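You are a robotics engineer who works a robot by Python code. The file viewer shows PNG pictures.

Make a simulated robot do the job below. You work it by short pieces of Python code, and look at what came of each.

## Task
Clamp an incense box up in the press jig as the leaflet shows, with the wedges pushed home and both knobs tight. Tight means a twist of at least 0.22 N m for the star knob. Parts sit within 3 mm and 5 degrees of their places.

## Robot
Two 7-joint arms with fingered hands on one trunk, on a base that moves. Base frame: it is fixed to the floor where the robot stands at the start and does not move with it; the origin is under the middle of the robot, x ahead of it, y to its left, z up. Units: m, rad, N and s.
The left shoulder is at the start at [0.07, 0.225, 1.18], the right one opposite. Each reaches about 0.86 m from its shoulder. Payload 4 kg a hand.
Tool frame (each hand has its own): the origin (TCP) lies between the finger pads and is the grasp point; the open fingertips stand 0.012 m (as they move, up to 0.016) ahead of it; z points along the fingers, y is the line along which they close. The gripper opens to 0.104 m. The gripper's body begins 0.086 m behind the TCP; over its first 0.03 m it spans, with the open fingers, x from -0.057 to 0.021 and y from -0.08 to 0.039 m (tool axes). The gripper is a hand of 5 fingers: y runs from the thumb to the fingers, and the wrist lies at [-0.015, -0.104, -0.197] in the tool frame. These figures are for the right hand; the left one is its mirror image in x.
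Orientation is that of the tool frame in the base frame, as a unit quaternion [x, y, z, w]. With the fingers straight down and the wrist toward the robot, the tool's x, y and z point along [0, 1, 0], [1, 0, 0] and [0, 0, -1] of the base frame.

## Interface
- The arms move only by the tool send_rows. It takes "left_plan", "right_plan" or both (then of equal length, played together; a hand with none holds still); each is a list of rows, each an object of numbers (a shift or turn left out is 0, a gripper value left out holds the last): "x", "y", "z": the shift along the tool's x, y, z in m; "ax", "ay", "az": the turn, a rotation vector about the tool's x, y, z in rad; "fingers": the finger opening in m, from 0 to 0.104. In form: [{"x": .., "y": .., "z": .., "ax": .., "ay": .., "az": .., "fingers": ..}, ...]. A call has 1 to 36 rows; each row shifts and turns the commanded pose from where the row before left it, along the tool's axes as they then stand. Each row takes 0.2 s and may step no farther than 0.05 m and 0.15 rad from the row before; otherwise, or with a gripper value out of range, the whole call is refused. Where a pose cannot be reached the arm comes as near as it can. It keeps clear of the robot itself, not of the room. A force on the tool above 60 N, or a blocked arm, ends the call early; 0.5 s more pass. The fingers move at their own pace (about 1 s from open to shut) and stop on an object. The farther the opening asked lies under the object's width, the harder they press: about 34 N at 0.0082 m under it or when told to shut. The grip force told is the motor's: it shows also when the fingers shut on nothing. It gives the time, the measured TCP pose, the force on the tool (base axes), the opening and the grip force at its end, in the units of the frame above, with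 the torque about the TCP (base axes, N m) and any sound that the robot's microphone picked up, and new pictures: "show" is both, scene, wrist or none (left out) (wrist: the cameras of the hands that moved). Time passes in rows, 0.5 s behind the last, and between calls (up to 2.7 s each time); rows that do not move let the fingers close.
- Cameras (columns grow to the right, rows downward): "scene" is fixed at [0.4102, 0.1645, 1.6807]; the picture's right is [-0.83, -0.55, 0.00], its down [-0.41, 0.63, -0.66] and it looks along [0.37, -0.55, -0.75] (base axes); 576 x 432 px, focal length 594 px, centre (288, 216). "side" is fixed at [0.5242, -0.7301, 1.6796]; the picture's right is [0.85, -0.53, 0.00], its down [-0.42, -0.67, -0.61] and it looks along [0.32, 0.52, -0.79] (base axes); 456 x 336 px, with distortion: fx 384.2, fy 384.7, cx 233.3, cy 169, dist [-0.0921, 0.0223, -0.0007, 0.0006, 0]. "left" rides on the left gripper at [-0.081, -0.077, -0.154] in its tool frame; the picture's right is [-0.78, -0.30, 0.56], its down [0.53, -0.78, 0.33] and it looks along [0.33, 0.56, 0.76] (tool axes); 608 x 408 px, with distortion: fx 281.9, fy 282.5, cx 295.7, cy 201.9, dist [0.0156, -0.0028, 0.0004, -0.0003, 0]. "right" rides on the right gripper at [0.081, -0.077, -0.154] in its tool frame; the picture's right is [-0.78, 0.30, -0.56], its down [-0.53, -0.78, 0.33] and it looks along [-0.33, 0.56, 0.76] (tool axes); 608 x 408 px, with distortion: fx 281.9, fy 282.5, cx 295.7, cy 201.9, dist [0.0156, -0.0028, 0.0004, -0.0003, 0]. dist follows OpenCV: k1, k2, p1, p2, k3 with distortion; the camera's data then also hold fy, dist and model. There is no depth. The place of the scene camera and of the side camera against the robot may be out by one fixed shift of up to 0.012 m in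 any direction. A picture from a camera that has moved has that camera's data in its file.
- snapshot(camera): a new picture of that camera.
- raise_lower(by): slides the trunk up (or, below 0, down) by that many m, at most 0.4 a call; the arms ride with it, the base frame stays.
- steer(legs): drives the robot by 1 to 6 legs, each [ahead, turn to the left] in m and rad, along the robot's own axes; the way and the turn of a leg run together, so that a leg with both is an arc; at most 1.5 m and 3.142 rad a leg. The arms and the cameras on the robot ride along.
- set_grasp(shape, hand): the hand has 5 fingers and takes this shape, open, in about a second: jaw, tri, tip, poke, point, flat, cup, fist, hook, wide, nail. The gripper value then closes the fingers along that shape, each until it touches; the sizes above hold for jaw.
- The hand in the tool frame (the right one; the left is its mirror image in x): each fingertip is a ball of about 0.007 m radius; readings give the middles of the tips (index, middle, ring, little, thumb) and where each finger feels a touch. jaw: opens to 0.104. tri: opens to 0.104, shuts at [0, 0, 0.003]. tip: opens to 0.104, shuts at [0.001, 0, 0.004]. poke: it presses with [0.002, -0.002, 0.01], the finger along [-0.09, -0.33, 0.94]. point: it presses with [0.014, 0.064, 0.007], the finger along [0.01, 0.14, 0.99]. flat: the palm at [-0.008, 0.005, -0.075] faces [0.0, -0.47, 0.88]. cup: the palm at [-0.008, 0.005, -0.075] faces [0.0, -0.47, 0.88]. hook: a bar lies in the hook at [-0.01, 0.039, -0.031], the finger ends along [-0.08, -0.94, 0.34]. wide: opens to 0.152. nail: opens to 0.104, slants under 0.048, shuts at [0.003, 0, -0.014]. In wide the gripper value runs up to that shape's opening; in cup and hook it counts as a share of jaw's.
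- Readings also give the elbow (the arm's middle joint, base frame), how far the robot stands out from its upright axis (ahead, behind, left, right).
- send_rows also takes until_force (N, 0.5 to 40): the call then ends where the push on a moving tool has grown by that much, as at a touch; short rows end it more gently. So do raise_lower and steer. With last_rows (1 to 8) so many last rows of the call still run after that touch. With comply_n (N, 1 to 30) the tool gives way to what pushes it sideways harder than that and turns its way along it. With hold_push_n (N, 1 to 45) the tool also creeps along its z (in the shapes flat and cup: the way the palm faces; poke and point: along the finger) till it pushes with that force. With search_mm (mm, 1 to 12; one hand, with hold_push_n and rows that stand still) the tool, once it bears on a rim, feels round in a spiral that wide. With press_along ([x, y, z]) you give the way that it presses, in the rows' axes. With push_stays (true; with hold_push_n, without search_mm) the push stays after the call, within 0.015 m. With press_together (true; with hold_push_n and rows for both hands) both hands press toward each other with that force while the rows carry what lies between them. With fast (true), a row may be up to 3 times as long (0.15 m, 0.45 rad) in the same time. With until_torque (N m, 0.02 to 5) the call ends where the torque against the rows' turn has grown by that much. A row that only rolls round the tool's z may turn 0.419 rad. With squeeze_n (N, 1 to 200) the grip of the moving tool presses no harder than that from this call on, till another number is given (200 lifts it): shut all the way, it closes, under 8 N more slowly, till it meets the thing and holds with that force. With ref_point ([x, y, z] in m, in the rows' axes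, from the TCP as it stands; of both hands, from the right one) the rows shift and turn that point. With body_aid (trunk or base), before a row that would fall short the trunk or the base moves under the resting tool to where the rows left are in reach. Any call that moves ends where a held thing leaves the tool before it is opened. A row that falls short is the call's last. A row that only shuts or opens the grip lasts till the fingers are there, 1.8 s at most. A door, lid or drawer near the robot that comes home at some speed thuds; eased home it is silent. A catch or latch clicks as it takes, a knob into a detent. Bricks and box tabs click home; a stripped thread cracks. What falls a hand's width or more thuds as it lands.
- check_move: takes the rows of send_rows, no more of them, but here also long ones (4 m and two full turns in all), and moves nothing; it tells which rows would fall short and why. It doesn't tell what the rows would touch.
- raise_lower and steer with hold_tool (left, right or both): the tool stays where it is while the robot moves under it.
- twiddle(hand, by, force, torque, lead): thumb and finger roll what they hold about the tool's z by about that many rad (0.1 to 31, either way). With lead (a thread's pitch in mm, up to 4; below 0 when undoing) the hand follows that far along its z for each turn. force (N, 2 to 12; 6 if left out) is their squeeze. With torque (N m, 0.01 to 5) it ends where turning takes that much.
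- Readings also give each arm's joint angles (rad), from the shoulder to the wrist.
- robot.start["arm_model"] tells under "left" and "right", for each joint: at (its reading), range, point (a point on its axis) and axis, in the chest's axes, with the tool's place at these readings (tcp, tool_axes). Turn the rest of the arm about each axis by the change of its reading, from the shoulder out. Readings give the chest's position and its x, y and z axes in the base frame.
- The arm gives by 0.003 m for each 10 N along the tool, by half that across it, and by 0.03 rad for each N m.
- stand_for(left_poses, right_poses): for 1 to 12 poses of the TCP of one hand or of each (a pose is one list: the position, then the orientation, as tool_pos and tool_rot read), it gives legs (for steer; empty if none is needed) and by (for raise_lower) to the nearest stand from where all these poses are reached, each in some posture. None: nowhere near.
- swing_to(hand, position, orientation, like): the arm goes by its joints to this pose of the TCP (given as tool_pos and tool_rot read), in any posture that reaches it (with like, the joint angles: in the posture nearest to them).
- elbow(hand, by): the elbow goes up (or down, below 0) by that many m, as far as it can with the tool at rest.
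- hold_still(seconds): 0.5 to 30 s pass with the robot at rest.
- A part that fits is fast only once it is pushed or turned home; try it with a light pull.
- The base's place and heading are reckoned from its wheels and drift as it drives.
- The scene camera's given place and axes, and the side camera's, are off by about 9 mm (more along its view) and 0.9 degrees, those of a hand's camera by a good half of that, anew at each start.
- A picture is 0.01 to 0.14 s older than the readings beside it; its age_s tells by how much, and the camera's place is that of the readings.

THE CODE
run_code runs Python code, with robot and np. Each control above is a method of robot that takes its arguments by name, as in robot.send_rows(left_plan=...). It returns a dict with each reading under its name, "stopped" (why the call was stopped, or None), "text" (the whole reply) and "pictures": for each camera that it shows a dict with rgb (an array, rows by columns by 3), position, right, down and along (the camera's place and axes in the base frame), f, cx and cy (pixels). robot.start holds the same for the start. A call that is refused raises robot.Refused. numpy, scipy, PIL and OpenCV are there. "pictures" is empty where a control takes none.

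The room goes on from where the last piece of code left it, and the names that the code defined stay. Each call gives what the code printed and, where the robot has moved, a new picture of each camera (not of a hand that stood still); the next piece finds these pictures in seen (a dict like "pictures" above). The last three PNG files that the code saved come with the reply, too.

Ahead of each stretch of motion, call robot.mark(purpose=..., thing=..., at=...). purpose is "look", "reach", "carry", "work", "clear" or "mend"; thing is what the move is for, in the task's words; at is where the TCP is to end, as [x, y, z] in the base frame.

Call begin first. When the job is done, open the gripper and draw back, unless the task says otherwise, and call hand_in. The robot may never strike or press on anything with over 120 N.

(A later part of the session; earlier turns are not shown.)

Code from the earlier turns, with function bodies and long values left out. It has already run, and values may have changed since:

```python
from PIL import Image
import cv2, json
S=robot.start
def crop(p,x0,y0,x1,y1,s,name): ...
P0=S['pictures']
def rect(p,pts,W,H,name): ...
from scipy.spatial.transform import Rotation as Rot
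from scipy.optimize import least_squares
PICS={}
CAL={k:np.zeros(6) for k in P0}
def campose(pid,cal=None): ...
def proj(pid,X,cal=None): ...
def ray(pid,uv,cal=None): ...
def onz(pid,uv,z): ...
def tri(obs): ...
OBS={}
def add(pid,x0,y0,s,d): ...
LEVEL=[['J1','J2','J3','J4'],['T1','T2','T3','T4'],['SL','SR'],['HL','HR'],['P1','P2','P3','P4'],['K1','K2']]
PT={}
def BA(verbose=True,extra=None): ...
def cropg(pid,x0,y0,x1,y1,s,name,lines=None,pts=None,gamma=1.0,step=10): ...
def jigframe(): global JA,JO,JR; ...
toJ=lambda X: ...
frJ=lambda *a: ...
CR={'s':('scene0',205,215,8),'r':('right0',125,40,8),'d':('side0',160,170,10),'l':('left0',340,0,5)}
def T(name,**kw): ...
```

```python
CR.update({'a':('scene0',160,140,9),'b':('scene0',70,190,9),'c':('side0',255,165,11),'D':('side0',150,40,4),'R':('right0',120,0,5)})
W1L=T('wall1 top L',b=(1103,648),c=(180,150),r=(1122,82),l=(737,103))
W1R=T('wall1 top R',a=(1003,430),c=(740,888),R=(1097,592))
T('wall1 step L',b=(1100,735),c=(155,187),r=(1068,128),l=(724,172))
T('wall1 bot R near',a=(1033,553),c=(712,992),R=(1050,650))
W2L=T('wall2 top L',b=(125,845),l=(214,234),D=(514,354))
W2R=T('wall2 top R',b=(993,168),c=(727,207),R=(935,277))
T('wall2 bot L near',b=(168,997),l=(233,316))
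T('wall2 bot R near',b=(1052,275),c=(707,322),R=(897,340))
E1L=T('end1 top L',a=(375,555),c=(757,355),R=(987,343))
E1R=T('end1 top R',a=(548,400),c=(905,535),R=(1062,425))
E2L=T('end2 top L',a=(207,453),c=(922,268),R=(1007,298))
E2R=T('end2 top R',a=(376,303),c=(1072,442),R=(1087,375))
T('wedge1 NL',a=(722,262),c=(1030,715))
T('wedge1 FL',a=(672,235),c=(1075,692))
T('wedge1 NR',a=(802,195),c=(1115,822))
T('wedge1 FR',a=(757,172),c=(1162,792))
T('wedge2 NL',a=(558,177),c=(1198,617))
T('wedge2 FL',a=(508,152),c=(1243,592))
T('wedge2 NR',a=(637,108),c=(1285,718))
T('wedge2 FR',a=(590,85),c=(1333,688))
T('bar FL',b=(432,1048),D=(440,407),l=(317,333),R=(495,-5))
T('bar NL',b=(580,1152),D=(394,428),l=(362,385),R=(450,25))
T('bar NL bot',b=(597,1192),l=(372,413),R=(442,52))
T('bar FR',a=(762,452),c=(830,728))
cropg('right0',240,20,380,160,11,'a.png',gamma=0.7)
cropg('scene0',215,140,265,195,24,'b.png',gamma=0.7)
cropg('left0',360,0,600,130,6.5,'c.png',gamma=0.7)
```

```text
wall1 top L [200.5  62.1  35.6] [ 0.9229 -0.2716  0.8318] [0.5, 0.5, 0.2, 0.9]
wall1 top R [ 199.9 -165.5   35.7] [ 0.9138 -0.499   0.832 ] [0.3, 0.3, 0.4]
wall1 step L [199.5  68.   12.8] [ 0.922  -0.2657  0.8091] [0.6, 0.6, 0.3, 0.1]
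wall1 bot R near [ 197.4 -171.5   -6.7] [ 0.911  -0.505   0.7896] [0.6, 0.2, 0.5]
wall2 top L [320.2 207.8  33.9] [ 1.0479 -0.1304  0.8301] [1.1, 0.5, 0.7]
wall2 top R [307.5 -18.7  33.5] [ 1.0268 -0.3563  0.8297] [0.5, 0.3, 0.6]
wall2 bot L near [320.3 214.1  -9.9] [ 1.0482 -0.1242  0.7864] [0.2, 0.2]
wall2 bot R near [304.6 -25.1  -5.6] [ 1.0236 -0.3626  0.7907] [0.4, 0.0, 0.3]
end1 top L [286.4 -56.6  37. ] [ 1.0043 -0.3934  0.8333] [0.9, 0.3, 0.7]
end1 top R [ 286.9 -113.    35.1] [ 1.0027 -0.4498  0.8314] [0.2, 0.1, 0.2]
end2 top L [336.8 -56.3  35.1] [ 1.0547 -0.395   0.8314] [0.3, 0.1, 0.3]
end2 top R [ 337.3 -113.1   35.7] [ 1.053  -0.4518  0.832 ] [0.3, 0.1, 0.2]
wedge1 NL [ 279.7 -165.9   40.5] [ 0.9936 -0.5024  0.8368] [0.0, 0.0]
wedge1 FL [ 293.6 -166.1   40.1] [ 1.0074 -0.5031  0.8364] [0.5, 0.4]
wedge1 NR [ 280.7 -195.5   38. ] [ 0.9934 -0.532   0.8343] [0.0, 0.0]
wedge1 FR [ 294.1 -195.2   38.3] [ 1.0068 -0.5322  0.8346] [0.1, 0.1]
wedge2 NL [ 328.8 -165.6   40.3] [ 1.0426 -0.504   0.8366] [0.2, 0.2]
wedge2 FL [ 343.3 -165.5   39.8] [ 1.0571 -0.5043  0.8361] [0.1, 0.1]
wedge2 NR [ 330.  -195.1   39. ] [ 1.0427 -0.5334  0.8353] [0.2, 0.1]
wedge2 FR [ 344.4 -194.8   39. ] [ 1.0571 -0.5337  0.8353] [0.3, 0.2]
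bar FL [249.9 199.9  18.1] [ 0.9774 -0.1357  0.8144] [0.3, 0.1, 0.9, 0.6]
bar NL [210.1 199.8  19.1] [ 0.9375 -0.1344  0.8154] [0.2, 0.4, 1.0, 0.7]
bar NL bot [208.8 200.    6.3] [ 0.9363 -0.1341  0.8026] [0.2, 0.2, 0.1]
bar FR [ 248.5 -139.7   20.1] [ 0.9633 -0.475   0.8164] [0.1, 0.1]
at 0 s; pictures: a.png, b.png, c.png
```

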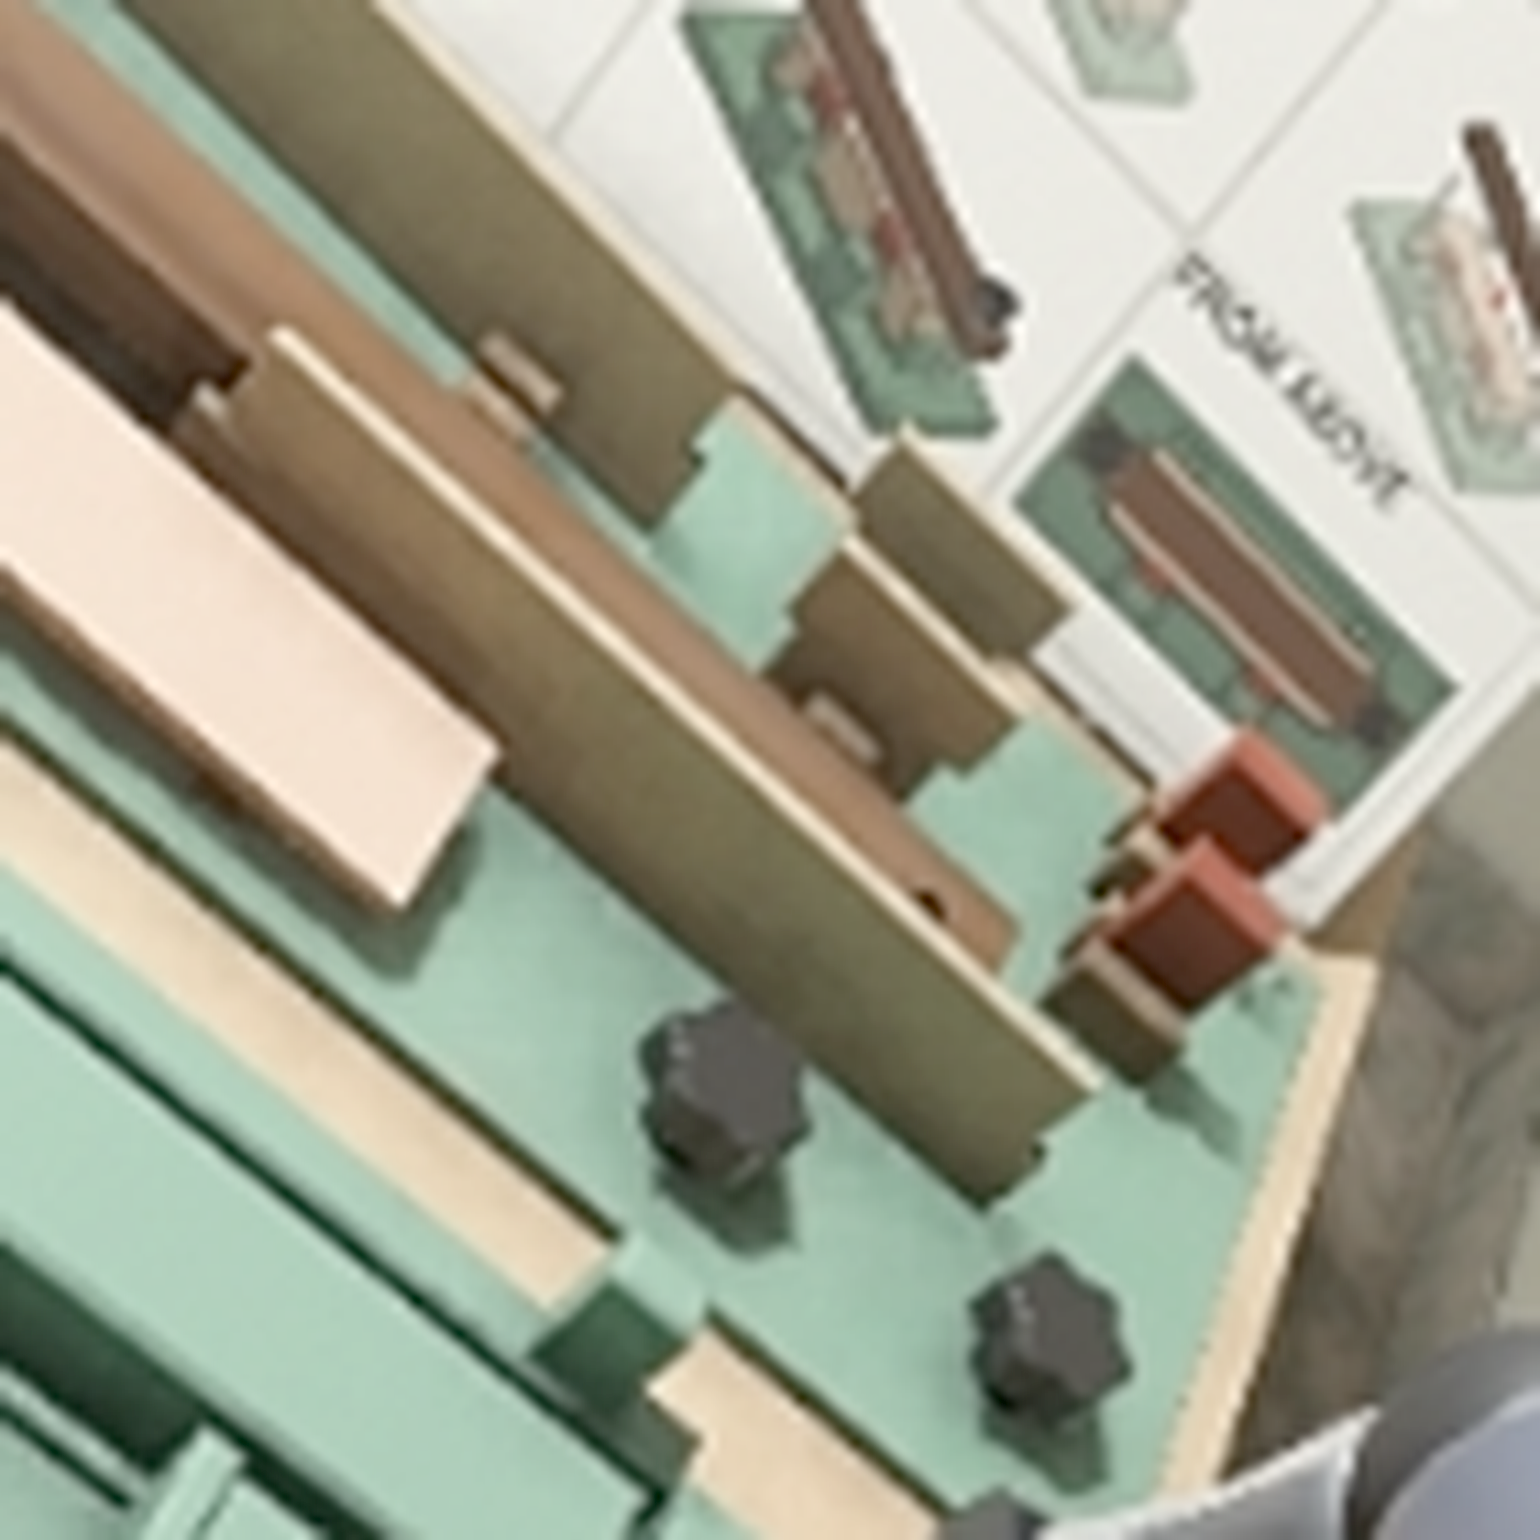

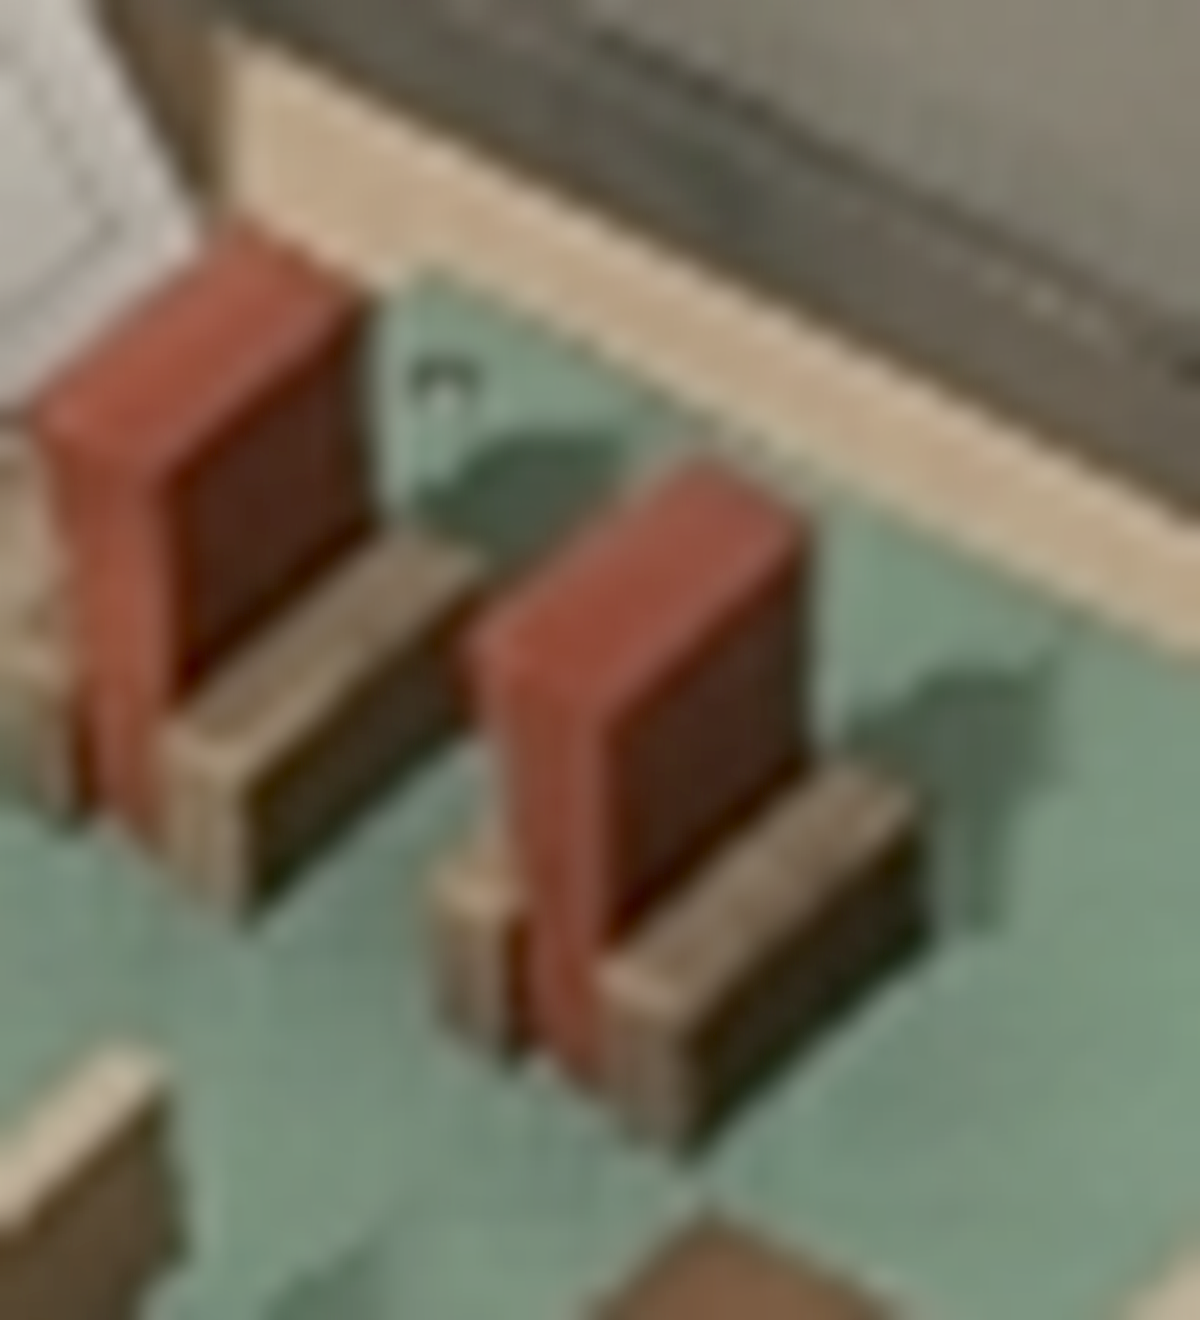

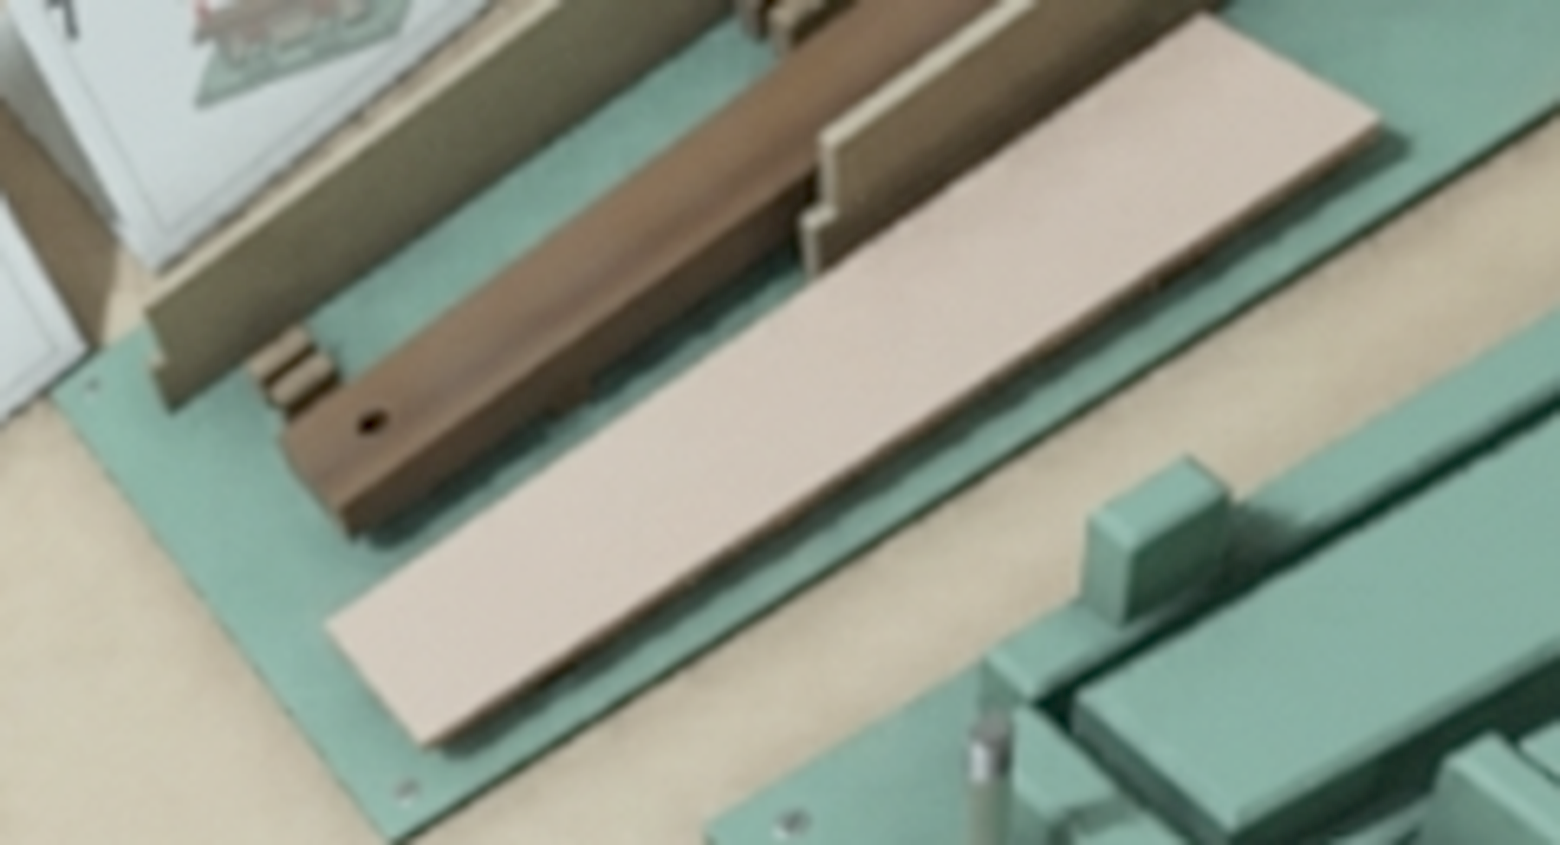

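```python
CR.update({'S':('scene0',0,0,1),'Dd':('side0',0,0,1),'Rr':('right0',0,0,1),'L':('left0',0,0,1),'B':('scene0',50,130,4),'A':('scene0',0,10,5)})
zt=0.781
for pid,uv in [('scene0',(50+1475/4,130+447/4)),('scene0',(50+1502/4,130+465/4)),('scene0',(50+940/4,130+1158/4)),('scene0',(50+975/4,130+1158/4)),('left0',(300,305)),('left0',(300,316)),('left0',(604,172)),('side0',(150,182))]:
    X=onz(pid,np.array(uv,float),zt); print(pid,uv,X,toJ(X))
T('leaf BL',A=(372,1318),D=(603,382),l=(222,205))
T('leaf BR',A=(1118,700),D=(968,800),R=(1190,520))
T('leaf TR',A=(773,65),R=(1620,58))
T('box corner',Rr=(134,238),L=(466,277))
T('box corner2',Rr=(182,167),L=(556,236))
print('base rim',[onz('side0',np.array(uv,float),z) for uv in [(92,310),(60,272)] for z in (0.15,0.3)])
def boxl(u0,u1,v0,v1,z0,z1,col=(255,0,0),F=None):
    F=F or (lambda u,v,z:frJ(u/1000,v/1000,z/1000))
    c=[[[F(u,v,z) for z in(z0,z1)] for v in(v0,v1)] for u in(u0,u1)]; L=[]
    for i in(0,1):
        for j in(0,1): L+= [(c[i][j][0],c[i][j][1],col),(c[i][0][j],c[i][1][j],col),(c[0][i][j],c[1][i][j],col)]
    return L
L=boxl(280,294,-195.3,-165.5,-11,39,(0,255,255))+boxl(329.5,343.8,-195.3,-165.5,-11,39,(0,255,255))
cropg('scene0',210,140,265,195,24,'a.png',lines=L,gamma=0.7)
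cropg('side0',335,210,385,255,24,'b.png',lines=L,gamma=0.7)
def Rdown(yaw):  # tool down, yaw relative to jig frame
    return (Rot.from_rotvec([0,0,JA+yaw])*Rot.from_matrix(np.array([[0,1,0],[1,0,0],[0,0,-1.]]).T))
def pose(u,v,z,yaw=0): return list(frJ(u/1000,v/1000,z/1000))+list(Rdown(np.radians(yaw)).as_quat())
poses=[pose(200,-52,25),pose(314,95,25),pose(337,-180,30),pose(337,-180,110),pose(337,-85,110),pose(0,117,35,90),pose(0,-117,35,90),pose(0,148,80),pose(0,-148,80),pose(-36,60,40),pose(156,100,5)]
print(robot.stand_for(right_poses=poses))
```

```text
scene0 (418.75, 241.75) [ 0.6226 -0.5782  0.781 ] [-0.0881 -0.2555 -0.0153]
scene0 (425.5, 246.25) [ 0.607  -0.5754  0.781 ] [-0.1039 -0.2532 -0.0153]
scene0 (285.0, 419.5) [ 0.6365 -0.1439  0.781 ] [-0.0904  0.179  -0.0153]
scene0 (293.75, 419.5) [ 0.6254 -0.1515  0.781 ] [-0.1013  0.171  -0.0153]
left0 (300, 305) [0.655  0.2868 0.781 ] [-0.088   0.6101 -0.0153]
left0 (300, 316) [0.6357 0.2942 0.781 ] [-0.1076  0.6168 -0.0153]
left0 (604, 172) [ 0.6248 -0.2269  0.781 ] [-0.0991  0.0957 -0.0153]
side0 (150, 182) [ 0.6436 -0.0748  0.781 ] [-0.0859  0.2484 -0.0153]
leaf BL [394.5 186.7 -18.3] [ 1.1213 -0.1543  0.778 ] [0.4, 0.4, 0.6]
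leaf BR [ 387.6 -230.   -12.2] [ 1.099  -0.5705  0.7841] [0.7, 0.5, 0.4]
leaf TR [ 534.2 -229.6  250.6] [ 1.2455 -0.5755  1.0469] [0.2, 0.2]
box corner [   62.    219.6 -1401.5] [ 0.7903 -0.1091 -0.6052] [25.1, 24.4]
box corner2 [ -92.6  105.7 -153.8] [ 0.6316 -0.2171  0.6425] [31.2, 35.6]
base rim [array([ 0.2726, -0.0594,  0.15  ]), array([ 0.2972, -0.1256,  0.3   ]), array([0.2078, 0.1628, 0.15  ]), array([0.2388, 0.0748, 0.3   ])]
{'stopped': None, 'text': 'legs: [[0.0, -0.644], [0.375, 0.0], [0.0, 1.168]]\nby: 0.1', 'legs': [[0.0, -0.644], [0.375, 0.0], [0.0, 1.168]], 'by': 0.1, 'pictures': {}}
at 0 s; pictures: scene, side, a.png, b.png
```

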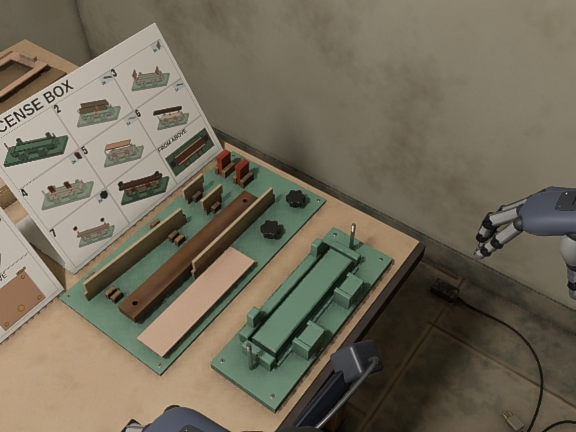

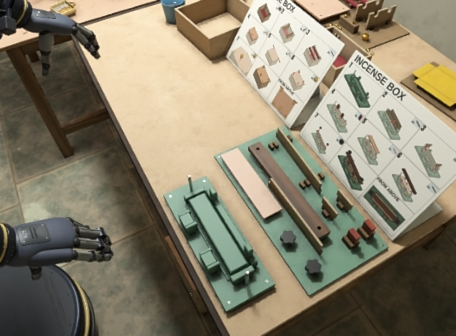

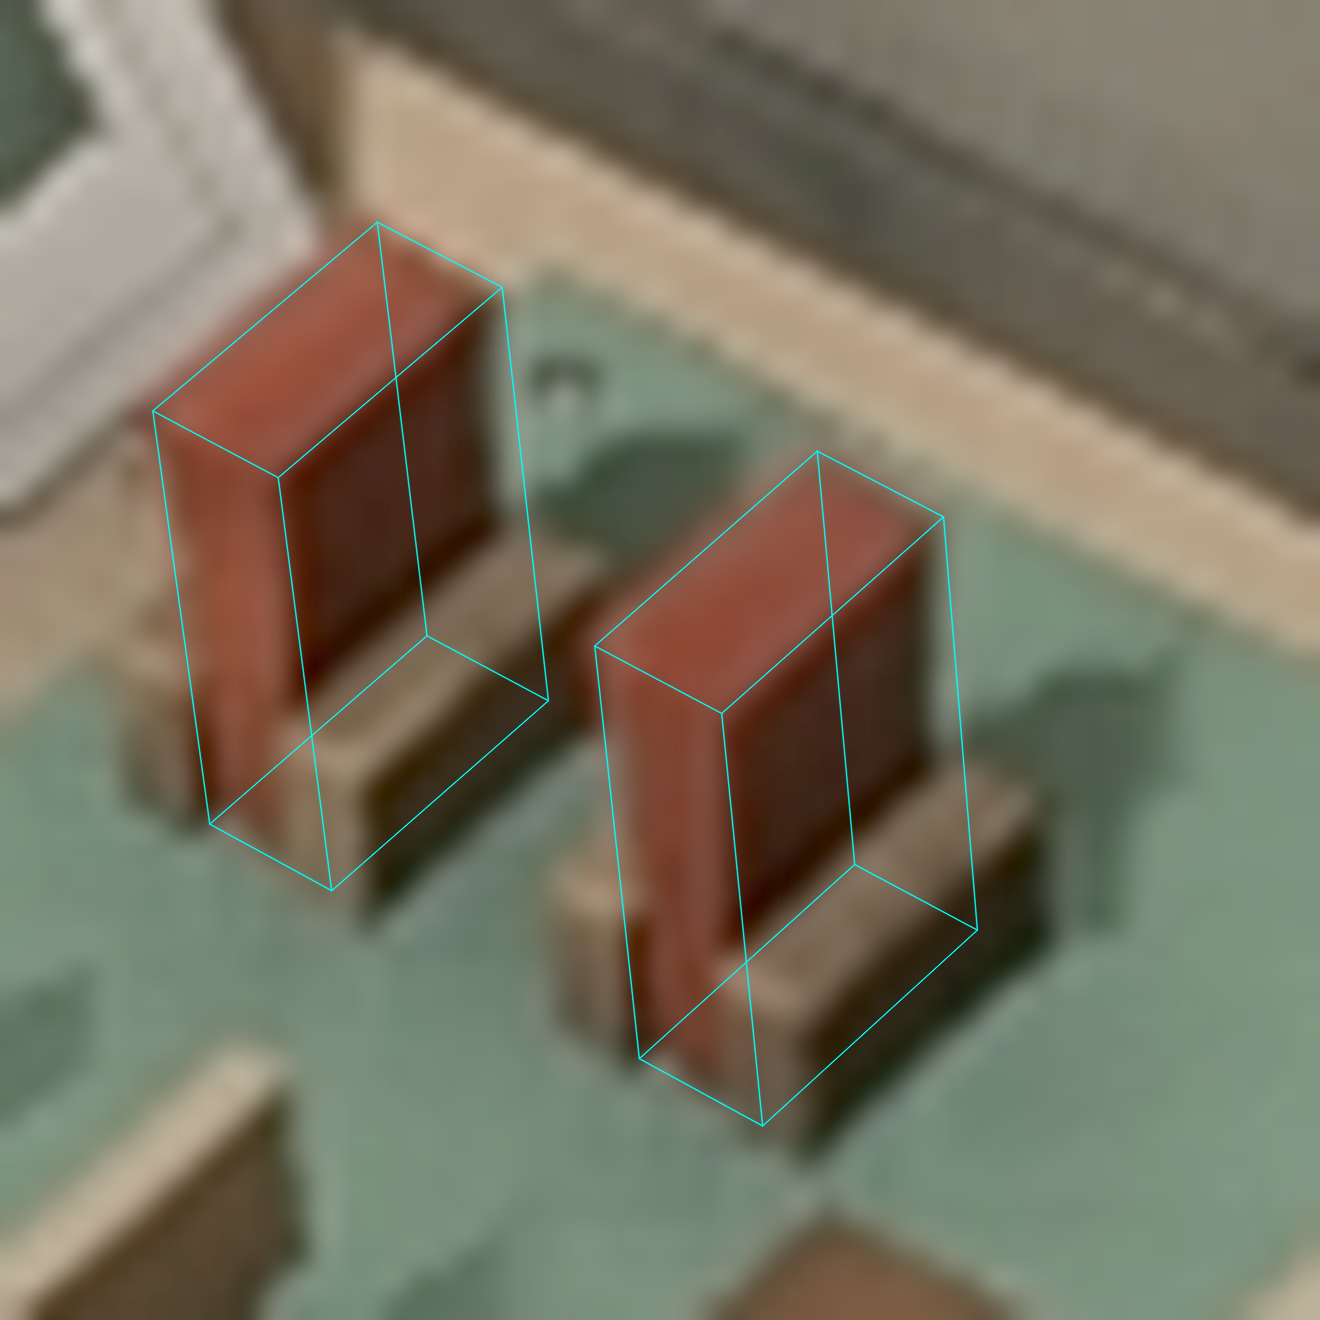

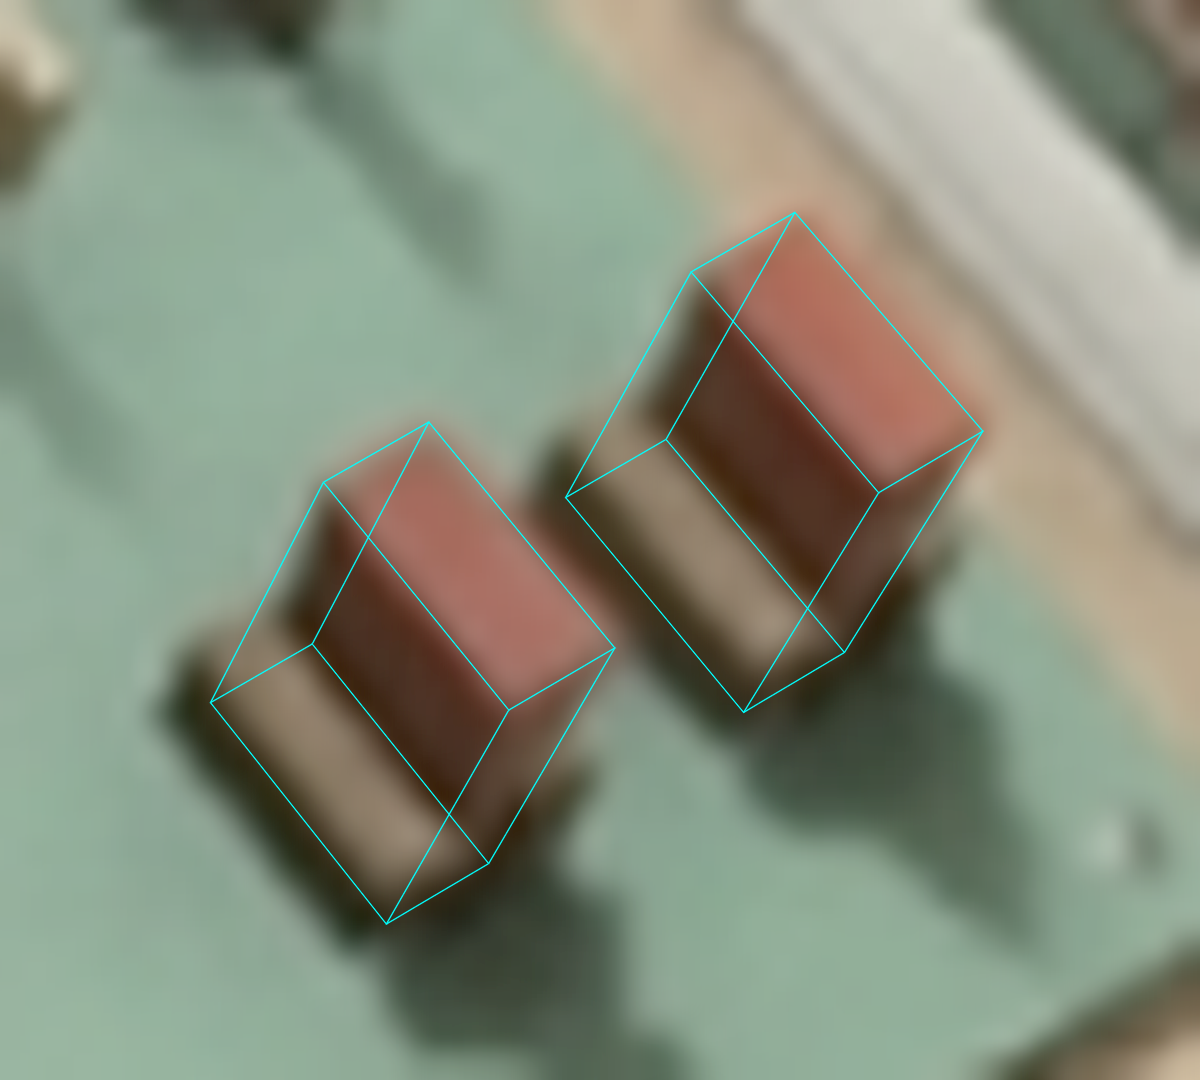

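```python
AM=S['arm_model']
def fk(side,q):
    m=AM[side]; R=np.eye(3); t=np.zeros(3); pts=[];axs=[]
    for i in range(7):
        p=np.array(m['point'][i]); a=np.array(m['axis'][i]); a=a/np.linalg.norm(a)
        pts.append(R@p+t); axs.append(R@a)
        Ri=Rot.from_rotvec(a*(q[i]-m['at'][i])).as_matrix()
        t=t+R@(p-Ri@p); R=R@Ri
    return R@np.array(m['tcp'])+t, R@np.array(m['tool_axes']).T, np.array(pts), np.array(axs)
def ik(side,p,Rm,q0,it=60):
    rg=np.array(AM[side]['range']); q=np.array(q0,float); mid=rg.mean(1); w=(rg[:,1]-rg[:,0])/2
    for _ in range(it):
        t,R,P,A=fk(side,q); e=np.r_[p-t,0.3*Rot.from_matrix(Rm@R.T).as_rotvec()]
        J=np.vstack([np.cross(A,t-P).T,0.3*A.T]); Jp=J.T@np.linalg.inv(J@J.T+1e-4*np.eye(6))
        dq=Jp@e+(np.eye(7)-Jp@J)@(-0.15*((q-mid)/w)**5)
        dq*=min(1,0.3/np.abs(dq).max()); q=np.clip(q+dq,rg[:,0],rg[:,1])
    t,R,P,A=fk(side,q); return q,np.linalg.norm(np.r_[p-t,0.3*Rot.from_matrix(Rm@R.T).as_rotvec()]),P
def ev(bx,by,h,dz,verbose=False):
    Rb=Rot.from_rotvec([0,0,h]).as_matrix(); o=np.array([bx,by,1.18+dz]); rg=np.array(AM['right']['range']); out=[]
    for ps in poses:
        q,e,P=ik('right',Rb.T@(np.array(ps[:3])-o),Rb.T@Rot.from_quat(ps[3:]).as_matrix(),[0.7,0.8,0,1.5,1,-1.2,0.3],40)
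        m=np.minimum(q-rg[:,0],rg[:,1]-q); out.append((e,m.min(),q[3]))
        if verbose: print(np.round(q,2),round(e,4),'elbow',Rb@P[3]+o)
    out=np.array(out); return out[:,0].max().round(4),out[:,1].min().round(2),out[:,2].min().round(2),out[:,2].max().round(2)
for st in [(0.30,-0.225,0.52,0.1),(0.30,-0.225,0.52,0),(0.32,-0.225,0.3,0),(0.32,-0.2,0.3,0),(0.33,-0.2,0.0,0),(0.32,-0.15,0.3,0),(0.32,-0.25,0.4,0),(0.31,-0.25,0.5,0.05)]:
    print(st,ev(*st))
ev(0.32,-0.225,0.35,0,True)
```

```text
(0.3, -0.225, 0.52, 0.1) (np.float64(0.0), np.float64(0.11), np.float64(1.16), np.float64(2.41))
(0.3, -0.225, 0.52, 0) (np.float64(0.0587), np.float64(0.0), np.float64(1.38), np.float64(2.51))
(0.32, -0.225, 0.3, 0) (np.float64(0.0603), np.float64(0.0), np.float64(1.31), np.float64(2.51))
(0.32, -0.2, 0.3, 0) (np.float64(0.0431), np.float64(0.0), np.float64(1.3), np.float64(2.51))
(0.33, -0.2, 0.0, 0) (np.float64(0.0029), np.float64(0.0), np.float64(0.99), np.float64(2.49))
(0.32, -0.15, 0.3, 0) (np.float64(0.0496), np.float64(0.0), np.float64(1.21), np.float64(2.51))
(0.32, -0.25, 0.4, 0) (np.float64(0.0925), np.float64(0.0), np.float64(1.38), np.float64(2.51))
(0.31, -0.25, 0.5, 0.05) (np.float64(0.0355), np.float64(0.0), np.float64(1.35), np.float64(2.51))
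[ 0.2   0.86 -0.33  1.97  0.39 -1.37  0.92] 0.0 elbow [ 0.6057 -0.6225  0.9689]
[ 0.73  0.45 -0.61  1.37  0.25 -1.35  0.83] 0.0 elbow [ 0.7088 -0.4628  0.9653]
[ 0.42  0.88 -0.2   1.37  0.65 -1.11  0.4 ] 0.0 elbow [ 0.6475 -0.6125  0.993 ]
[ 0.54  1.01 -0.27  1.47  0.77 -1.24  0.45] 0.0 elbow [ 0.6607 -0.6335  1.0348]
[ 0.7   0.87 -0.45  1.51  0.63 -1.34  0.63] 0.0 elbow [ 0.6925 -0.5909  1.0235]
[ 0.33  0.81 -0.65  2.2   1.05 -1.21 -0.29] 0.0 elbow [ 0.6276 -0.5977  0.9617]
[-0.59  0.83  0.5   2.17  1.5  -1.39 -1.03] 0.0 elbow [ 0.4498 -0.6832  0.9911]
[ 0.09 -0.06 -0.6   2.32 -0.57 -1.97  0.64] 0.0001 elbow [ 0.4945 -0.3693  0.8539]
[-0.66  0.43  0.58  2.51  0.46 -1.5   0.48] 0.0684 elbow [ 0.356  -0.6094  0.9371]
[-0.2   0.23 -0.54  2.51 -0.45 -1.82  0.78] 0.0058 elbow [ 0.4399 -0.4912  0.8599]
[ 0.38  0.49 -0.62  1.93  0.07 -1.6   1.03] 0.0 elbow [ 0.6306 -0.5038  0.9104]
at 0 s; pictures: none, as the robot has not moved
```

```python
res=[]
for bx in (0.24,0.28,0.32):
  for by in (0,-0.06,-0.12,-0.2):
    for h in (-0.2,0,0.2):
      for dz in (0,0.08):
        r=ev(bx,by,h,dz)
        if r[0]<0.002: res.append((bx,by,h,dz,*map(float,r)))
for r in sorted(res,key=lambda r:-r[5])[:25]: print(r)
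```

```text
(0.32, -0.12, 0, 0.08, 0.0, 0.24, 0.47, 2.28)
(0.28, -0.12, 0.2, 0.08, 0.0001, 0.22, 0.42, 2.3)
(0.28, -0.2, 0.2, 0.08, 0.0, 0.21, 0.72, 2.31)
(0.32, -0.2, 0, 0.08, 0.0, 0.2, 0.66, 2.31)
(0.28, -0.12, 0, 0, 0.0016, 0.13, 0.16, 2.36)
(0.32, -0.12, 0.2, 0.08, 0.0, 0.13, 0.85, 2.38)
(0.32, -0.06, 0.2, 0.08, 0.0, 0.12, 0.61, 2.4)
(0.32, -0.2, 0.2, 0.08, 0.0, 0.11, 1.02, 2.4)
(0.24, -0.2, 0.2, 0, 0.0001, 0.1, 0.58, 2.33)
(0.28, -0.2, 0, 0, 0.0001, 0.1, 0.53, 2.34)
(0.32, -0.2, -0.2, 0, 0.0002, 0.08, 0.37, 2.33)
(0.32, -0.12, 0, 0, 0.0001, 0.05, 0.79, 2.46)
(0.28, -0.12, 0.2, 0, 0.0001, 0.03, 0.76, 2.49)
(0.32, -0.06, 0, 0, 0.0001, 0.02, 0.55, 2.5)
(0.28, -0.06, 0.2, 0, 0.0001, 0.01, 0.47, 2.51)
(0.28, -0.2, 0.2, 0, 0.0001, 0.01, 0.95, 2.45)
(0.32, -0.2, 0, 0, 0.0001, 0.01, 0.92, 2.46)
at 0 s; pictures: none, as the robot has not moved
```

```python
for pid,uv in [('right0',(83,345)),('right0',(120,317)),('right0',(150,330)),('right0',(130,378)),('right0',(205,388)),('right0',(160,405)),('scene0',(445,290)),('scene0',(540,370)),('scene0',(512,420)),('scene0',(440,283)),('scene0',(570,345)),('right0',(134,238)),('right0',(63,203)),('left0',(466,283)),('left0',(548,252)),('right0',(195,256)),('right0',(8,380))]:
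    print(pid,uv,onz(pid,np.array(uv,float),0.0))
cropg('side0',0,180,170,336,6,'a.png',gamma=0.6)
cropg('right0',0,100,340,408,4,'b.png',gamma=0.6)
```

```text
right0 (83, 345) [ 0.2835 -0.315   0.    ]
right0 (120, 317) [ 0.3915 -0.3649  0.    ]
right0 (150, 330) [ 0.3879 -0.4772  0.    ]
right0 (130, 378) [ 0.24   -0.4975  0.    ]
right0 (205, 388) [ 0.28   -0.7611  0.    ]
right0 (160, 405) [ 0.1955 -0.6316  0.    ]
scene0 (445, 290) [ 0.6371 -1.0764  0.    ]
scene0 (540, 370) [ 0.2744 -0.9676  0.    ]
scene0 (512, 420) [ 0.2886 -0.7694  0.    ]
scene0 (440, 283) [ 0.6632 -1.0934  0.    ]
scene0 (570, 345) [ 0.2252 -1.1039 -0.    ]
right0 (134, 238) [ 0.6506 -0.252   0.    ]
right0 (63, 203) [0.6501 0.005  0.    ]
left0 (466, 283) [0.6718 0.0182 0.    ]
left0 (548, 252) [ 0.6581 -0.2596  0.    ]
right0 (195, 256) [ 0.696  -0.4899  0.    ]
right0 (8, 380) [ 0.1539 -0.2011  0.    ]
at 0 s; pictures: a.png, b.png
```

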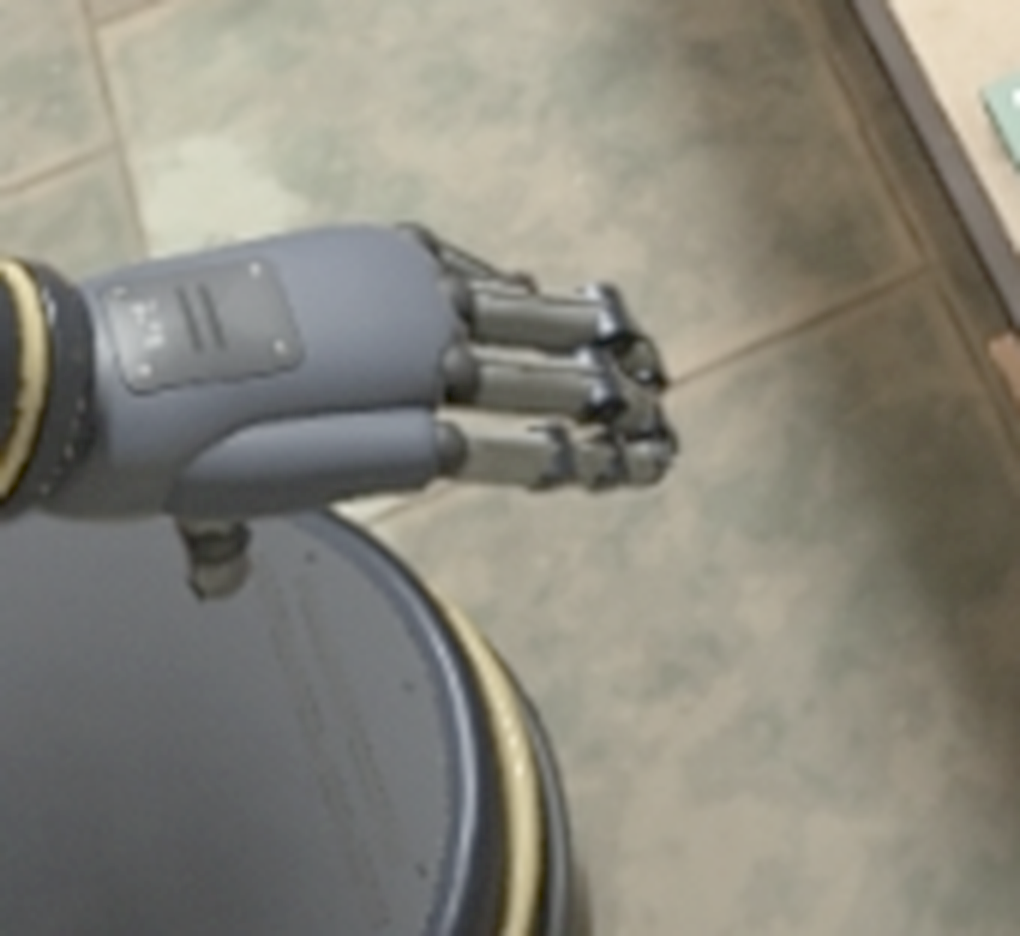

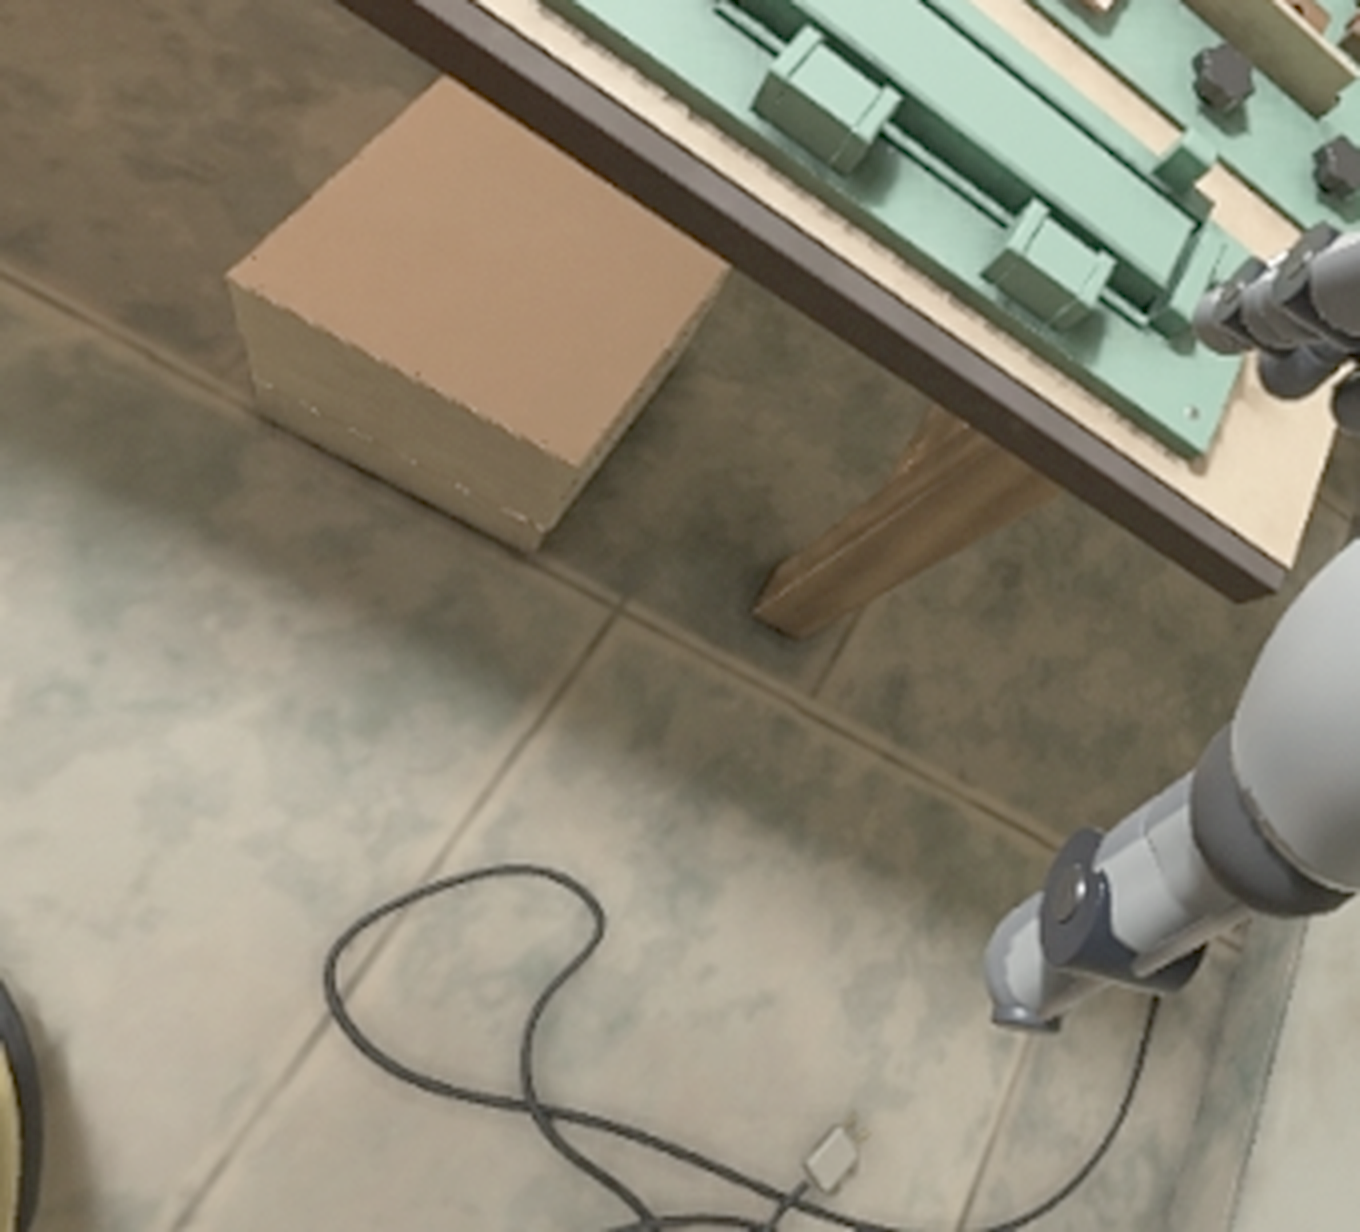

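```python
poses=[pose(200,-52,25),pose(314,95,25),pose(337,-180,30),pose(337,-180,90),pose(337,-85,90),pose(0,117,35,90),pose(0,-117,35,90),pose(0,-117,100,90),pose(0,148,110),pose(0,-148,110),pose(-36,60,40),pose(-36,60,95),pose(-36,-60,95),pose(-26,0,95),pose(0,0,110)]
res=[]
for bx in (0.29,0.31,0.33):
  for by in (-0.045,):
    for h in (0.0,0.1,0.2,0.3):
      for dz in (0,0.05,0.1,0.14):
        r=ev(bx,by,h,dz); res.append((bx,by,h,dz,*map(float,r)))
for r in sorted(res,key=lambda r:(round(r[4],3),-r[5]))[:20]: print(r)
```

```text
(0.33, -0.045, 0.3, 0.14, 0.0001, 0.09, 0.37, 2.42)
(0.31, -0.045, 0.3, 0.1, 0.0001, 0.01, 0.42, 2.5)
(0.33, -0.045, 0.2, 0.1, 0.0001, 0.0, 0.52, 2.51)
(0.33, -0.045, 0.1, 0.1, 0.0007, 0.04, 0.2, 2.47)
(0.31, -0.045, 0.2, 0.1, 0.0039, 0.04, 0.09, 2.47)
(0.33, -0.045, 0.2, 0.14, 0.0067, 0.04, 0.07, 2.4)
(0.33, -0.045, 0.0, 0.05, 0.0102, 0.0, 0.31, 2.51)
(0.29, -0.045, 0.2, 0.05, 0.0127, 0.0, 0.16, 2.51)
(0.31, -0.045, 0.1, 0.05, 0.0125, 0.0, 0.26, 2.51)
(0.33, -0.045, 0.3, 0.1, 0.015, 0.0, 0.66, 2.51)
(0.29, -0.045, 0.3, 0.1, 0.0156, 0.02, 0.06, 2.46)
(0.31, -0.045, 0.3, 0.14, 0.0193, 0.0, 0.03, 2.39)
(0.31, -0.045, 0.0, 0.05, 0.0231, 0.03, 0.29, 2.48)
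(0.31, -0.045, 0.0, 0, 0.0241, 0.0, 0.19, 2.51)
(0.29, -0.045, 0.1, 0.05, 0.0252, 0.03, 0.23, 2.48)
(0.33, -0.045, 0.1, 0.14, 0.0261, 0.15, 0.4, 2.36)
(0.33, -0.045, 0.0, 0.1, 0.0259, 0.09, 0.36, 2.42)
(0.29, -0.045, 0.0, 0, 0.0257, 0.01, 0.32, 2.5)
(0.29, -0.045, 0.1, 0, 0.0271, 0.0, 0.16, 2.51)
(0.31, -0.045, 0.1, 0.1, 0.0283, 0.09, 0.36, 2.42)
at 0 s; pictures: none, as the robot has not moved
```

```python
def arcs(l):
    x=y=h=0
    for L,t in l:
        c=L*np.sinc(t/2/np.pi); x+=c*np.cos(h+t/2); y+=c*np.sin(h+t/2); h+=t
    return np.array([x,y,h])
s=least_squares(lambda a:arcs([[a[0],a[1]],[a[0],a[2]]])-[0.325,-0.045,0.25],[0.16,-0.4,0.6]); a=s.x; print(a)
robot.mark(purpose='reach',thing='long wall of the incense box',at=[0.825,-0.294,1.19])
r=robot.steer(legs=[[float(a[0]),float(a[1])],[float(a[0]),float(a[2])]]); print(r['text'])
if not r['stopped']:
    r=robot.raise_lower(by=0.11); print(r['text'])
```

```text
[ 0.1664 -0.3995  0.6495]
time: 3.9
left_tool_pos: [0.8723, 0.1473, 1.1387]
left_tool_rot: [0.621, 0.784, -0.001, -0.001]
left_contact_force: [0.5, 0.6, 0.6]
left_wrist_torque: [0.01, 0.02, -0.01]
left_opening: 0.1038
left_gripper_force: 0.2
left_shape: jaw
left_fingertips: [[-0.0056, 0.0582, 0.0027], [0.0118, 0.0592, 0.0046], [0.028, 0.0596, 0.0004], [0.043, 0.057, -0.0192], [-0.0004, -0.0591, 0.0022]]
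left_joint angles: [1.363, 0.243, -0.775, 1.684, 0.709, -2.011, 0.887]
left_elbow: [0.6383, 0.328, 1.1229]
right_tool_pos: [0.8217, -0.3021, 1.0796]
right_tool_rot: [0.62, 0.784, 0.0, 0.001]
right_contact_force: [0.0, -0.3, 0.6]
right_wrist_torque: [0.01, -0.02, 0.0]
right_opening: 0.1039
right_gripper_force: 0.0
right_shape: jaw
right_fingertips: [[0.0054, 0.0583, 0.0033], [-0.0113, 0.0582, 0.004], [-0.0288, 0.0584, -0.0005], [-0.0432, 0.0573, -0.0189], [-0.0007, -0.0591, 0.0026]]
right_joint angles: [-0.017, 1.497, 0.424, 2.26, 1.372, -1.424, 0.667]
right_elbow: [0.5344, -0.5639, 1.1658]
trunk travel left (down, up): [-0.675, 0.265]
robot x, y, heading: [0.326, -0.0458, 0.239]
stands out: [0.652, 0.27, 0.363, 0.625]
chest position: [0.3251, -0.045, 1.1794]
chest axes: [[0.9733, 0.2296, 0.0002], [-0.2296, 0.9733, 0.0003], [-0.0001, -0.0004, 1.0]]
time: 5.8
left_tool_pos: [0.8736, 0.148, 1.2488]
left_tool_rot: [0.621, 0.784, -0.001, -0.001]
left_contact_force: [-0.7, -0.6, -0.3]
left_wrist_torque: [0.02, 0.01, 0.01]
left_opening: 0.1038
left_gripper_force: 0.1
left_shape: jaw
left_fingertips: [[-0.0056, 0.0582, 0.0027], [0.0118, 0.0592, 0.0046], [0.028, 0.0596, 0.0004], [0.043, 0.057, -0.0192], [-0.0004, -0.0591, 0.0022]]
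left_joint angles: [1.368, 0.244, -0.778, 1.681, 0.714, -2.007, 0.89]
left_elbow: [0.6365, 0.3277, 1.2362]
right_tool_pos: [0.8232, -0.3032, 1.1881]
right_tool_rot: [0.62, 0.784, 0.0, 0.0]
right_contact_force: [0.0, 0.4, 0.4]
right_wrist_torque: [0.0, -0.02, 0.01]
right_opening: 0.1039
right_gripper_force: 0.0
right_shape: jaw
right_fingertips: [[0.0054, 0.0583, 0.0033], [-0.0113, 0.0582, 0.004], [-0.0288, 0.0584, -0.0005], [-0.0432, 0.0573, -0.0189], [-0.0007, -0.0591, 0.0026]]
right_joint angles: [-0.014, 1.501, 0.424, 2.258, 1.377, -1.426, 0.665]
right_elbow: [0.5405, -0.5633, 1.2721]
trunk travel left (down, up): [-0.785, 0.155]
robot x, y, heading: [0.3259, -0.0458, 0.239]
stands out: [0.653, 0.27, 0.364, 0.625]
chest position: [0.3267, -0.0432, 1.288]
chest axes: [[0.9733, 0.2297, -0.0005], [-0.2297, 0.9733, 0.0002], [0.0005, -0.0001, 1.0]]
at 6 s; pictures: scene, right, left, side
```

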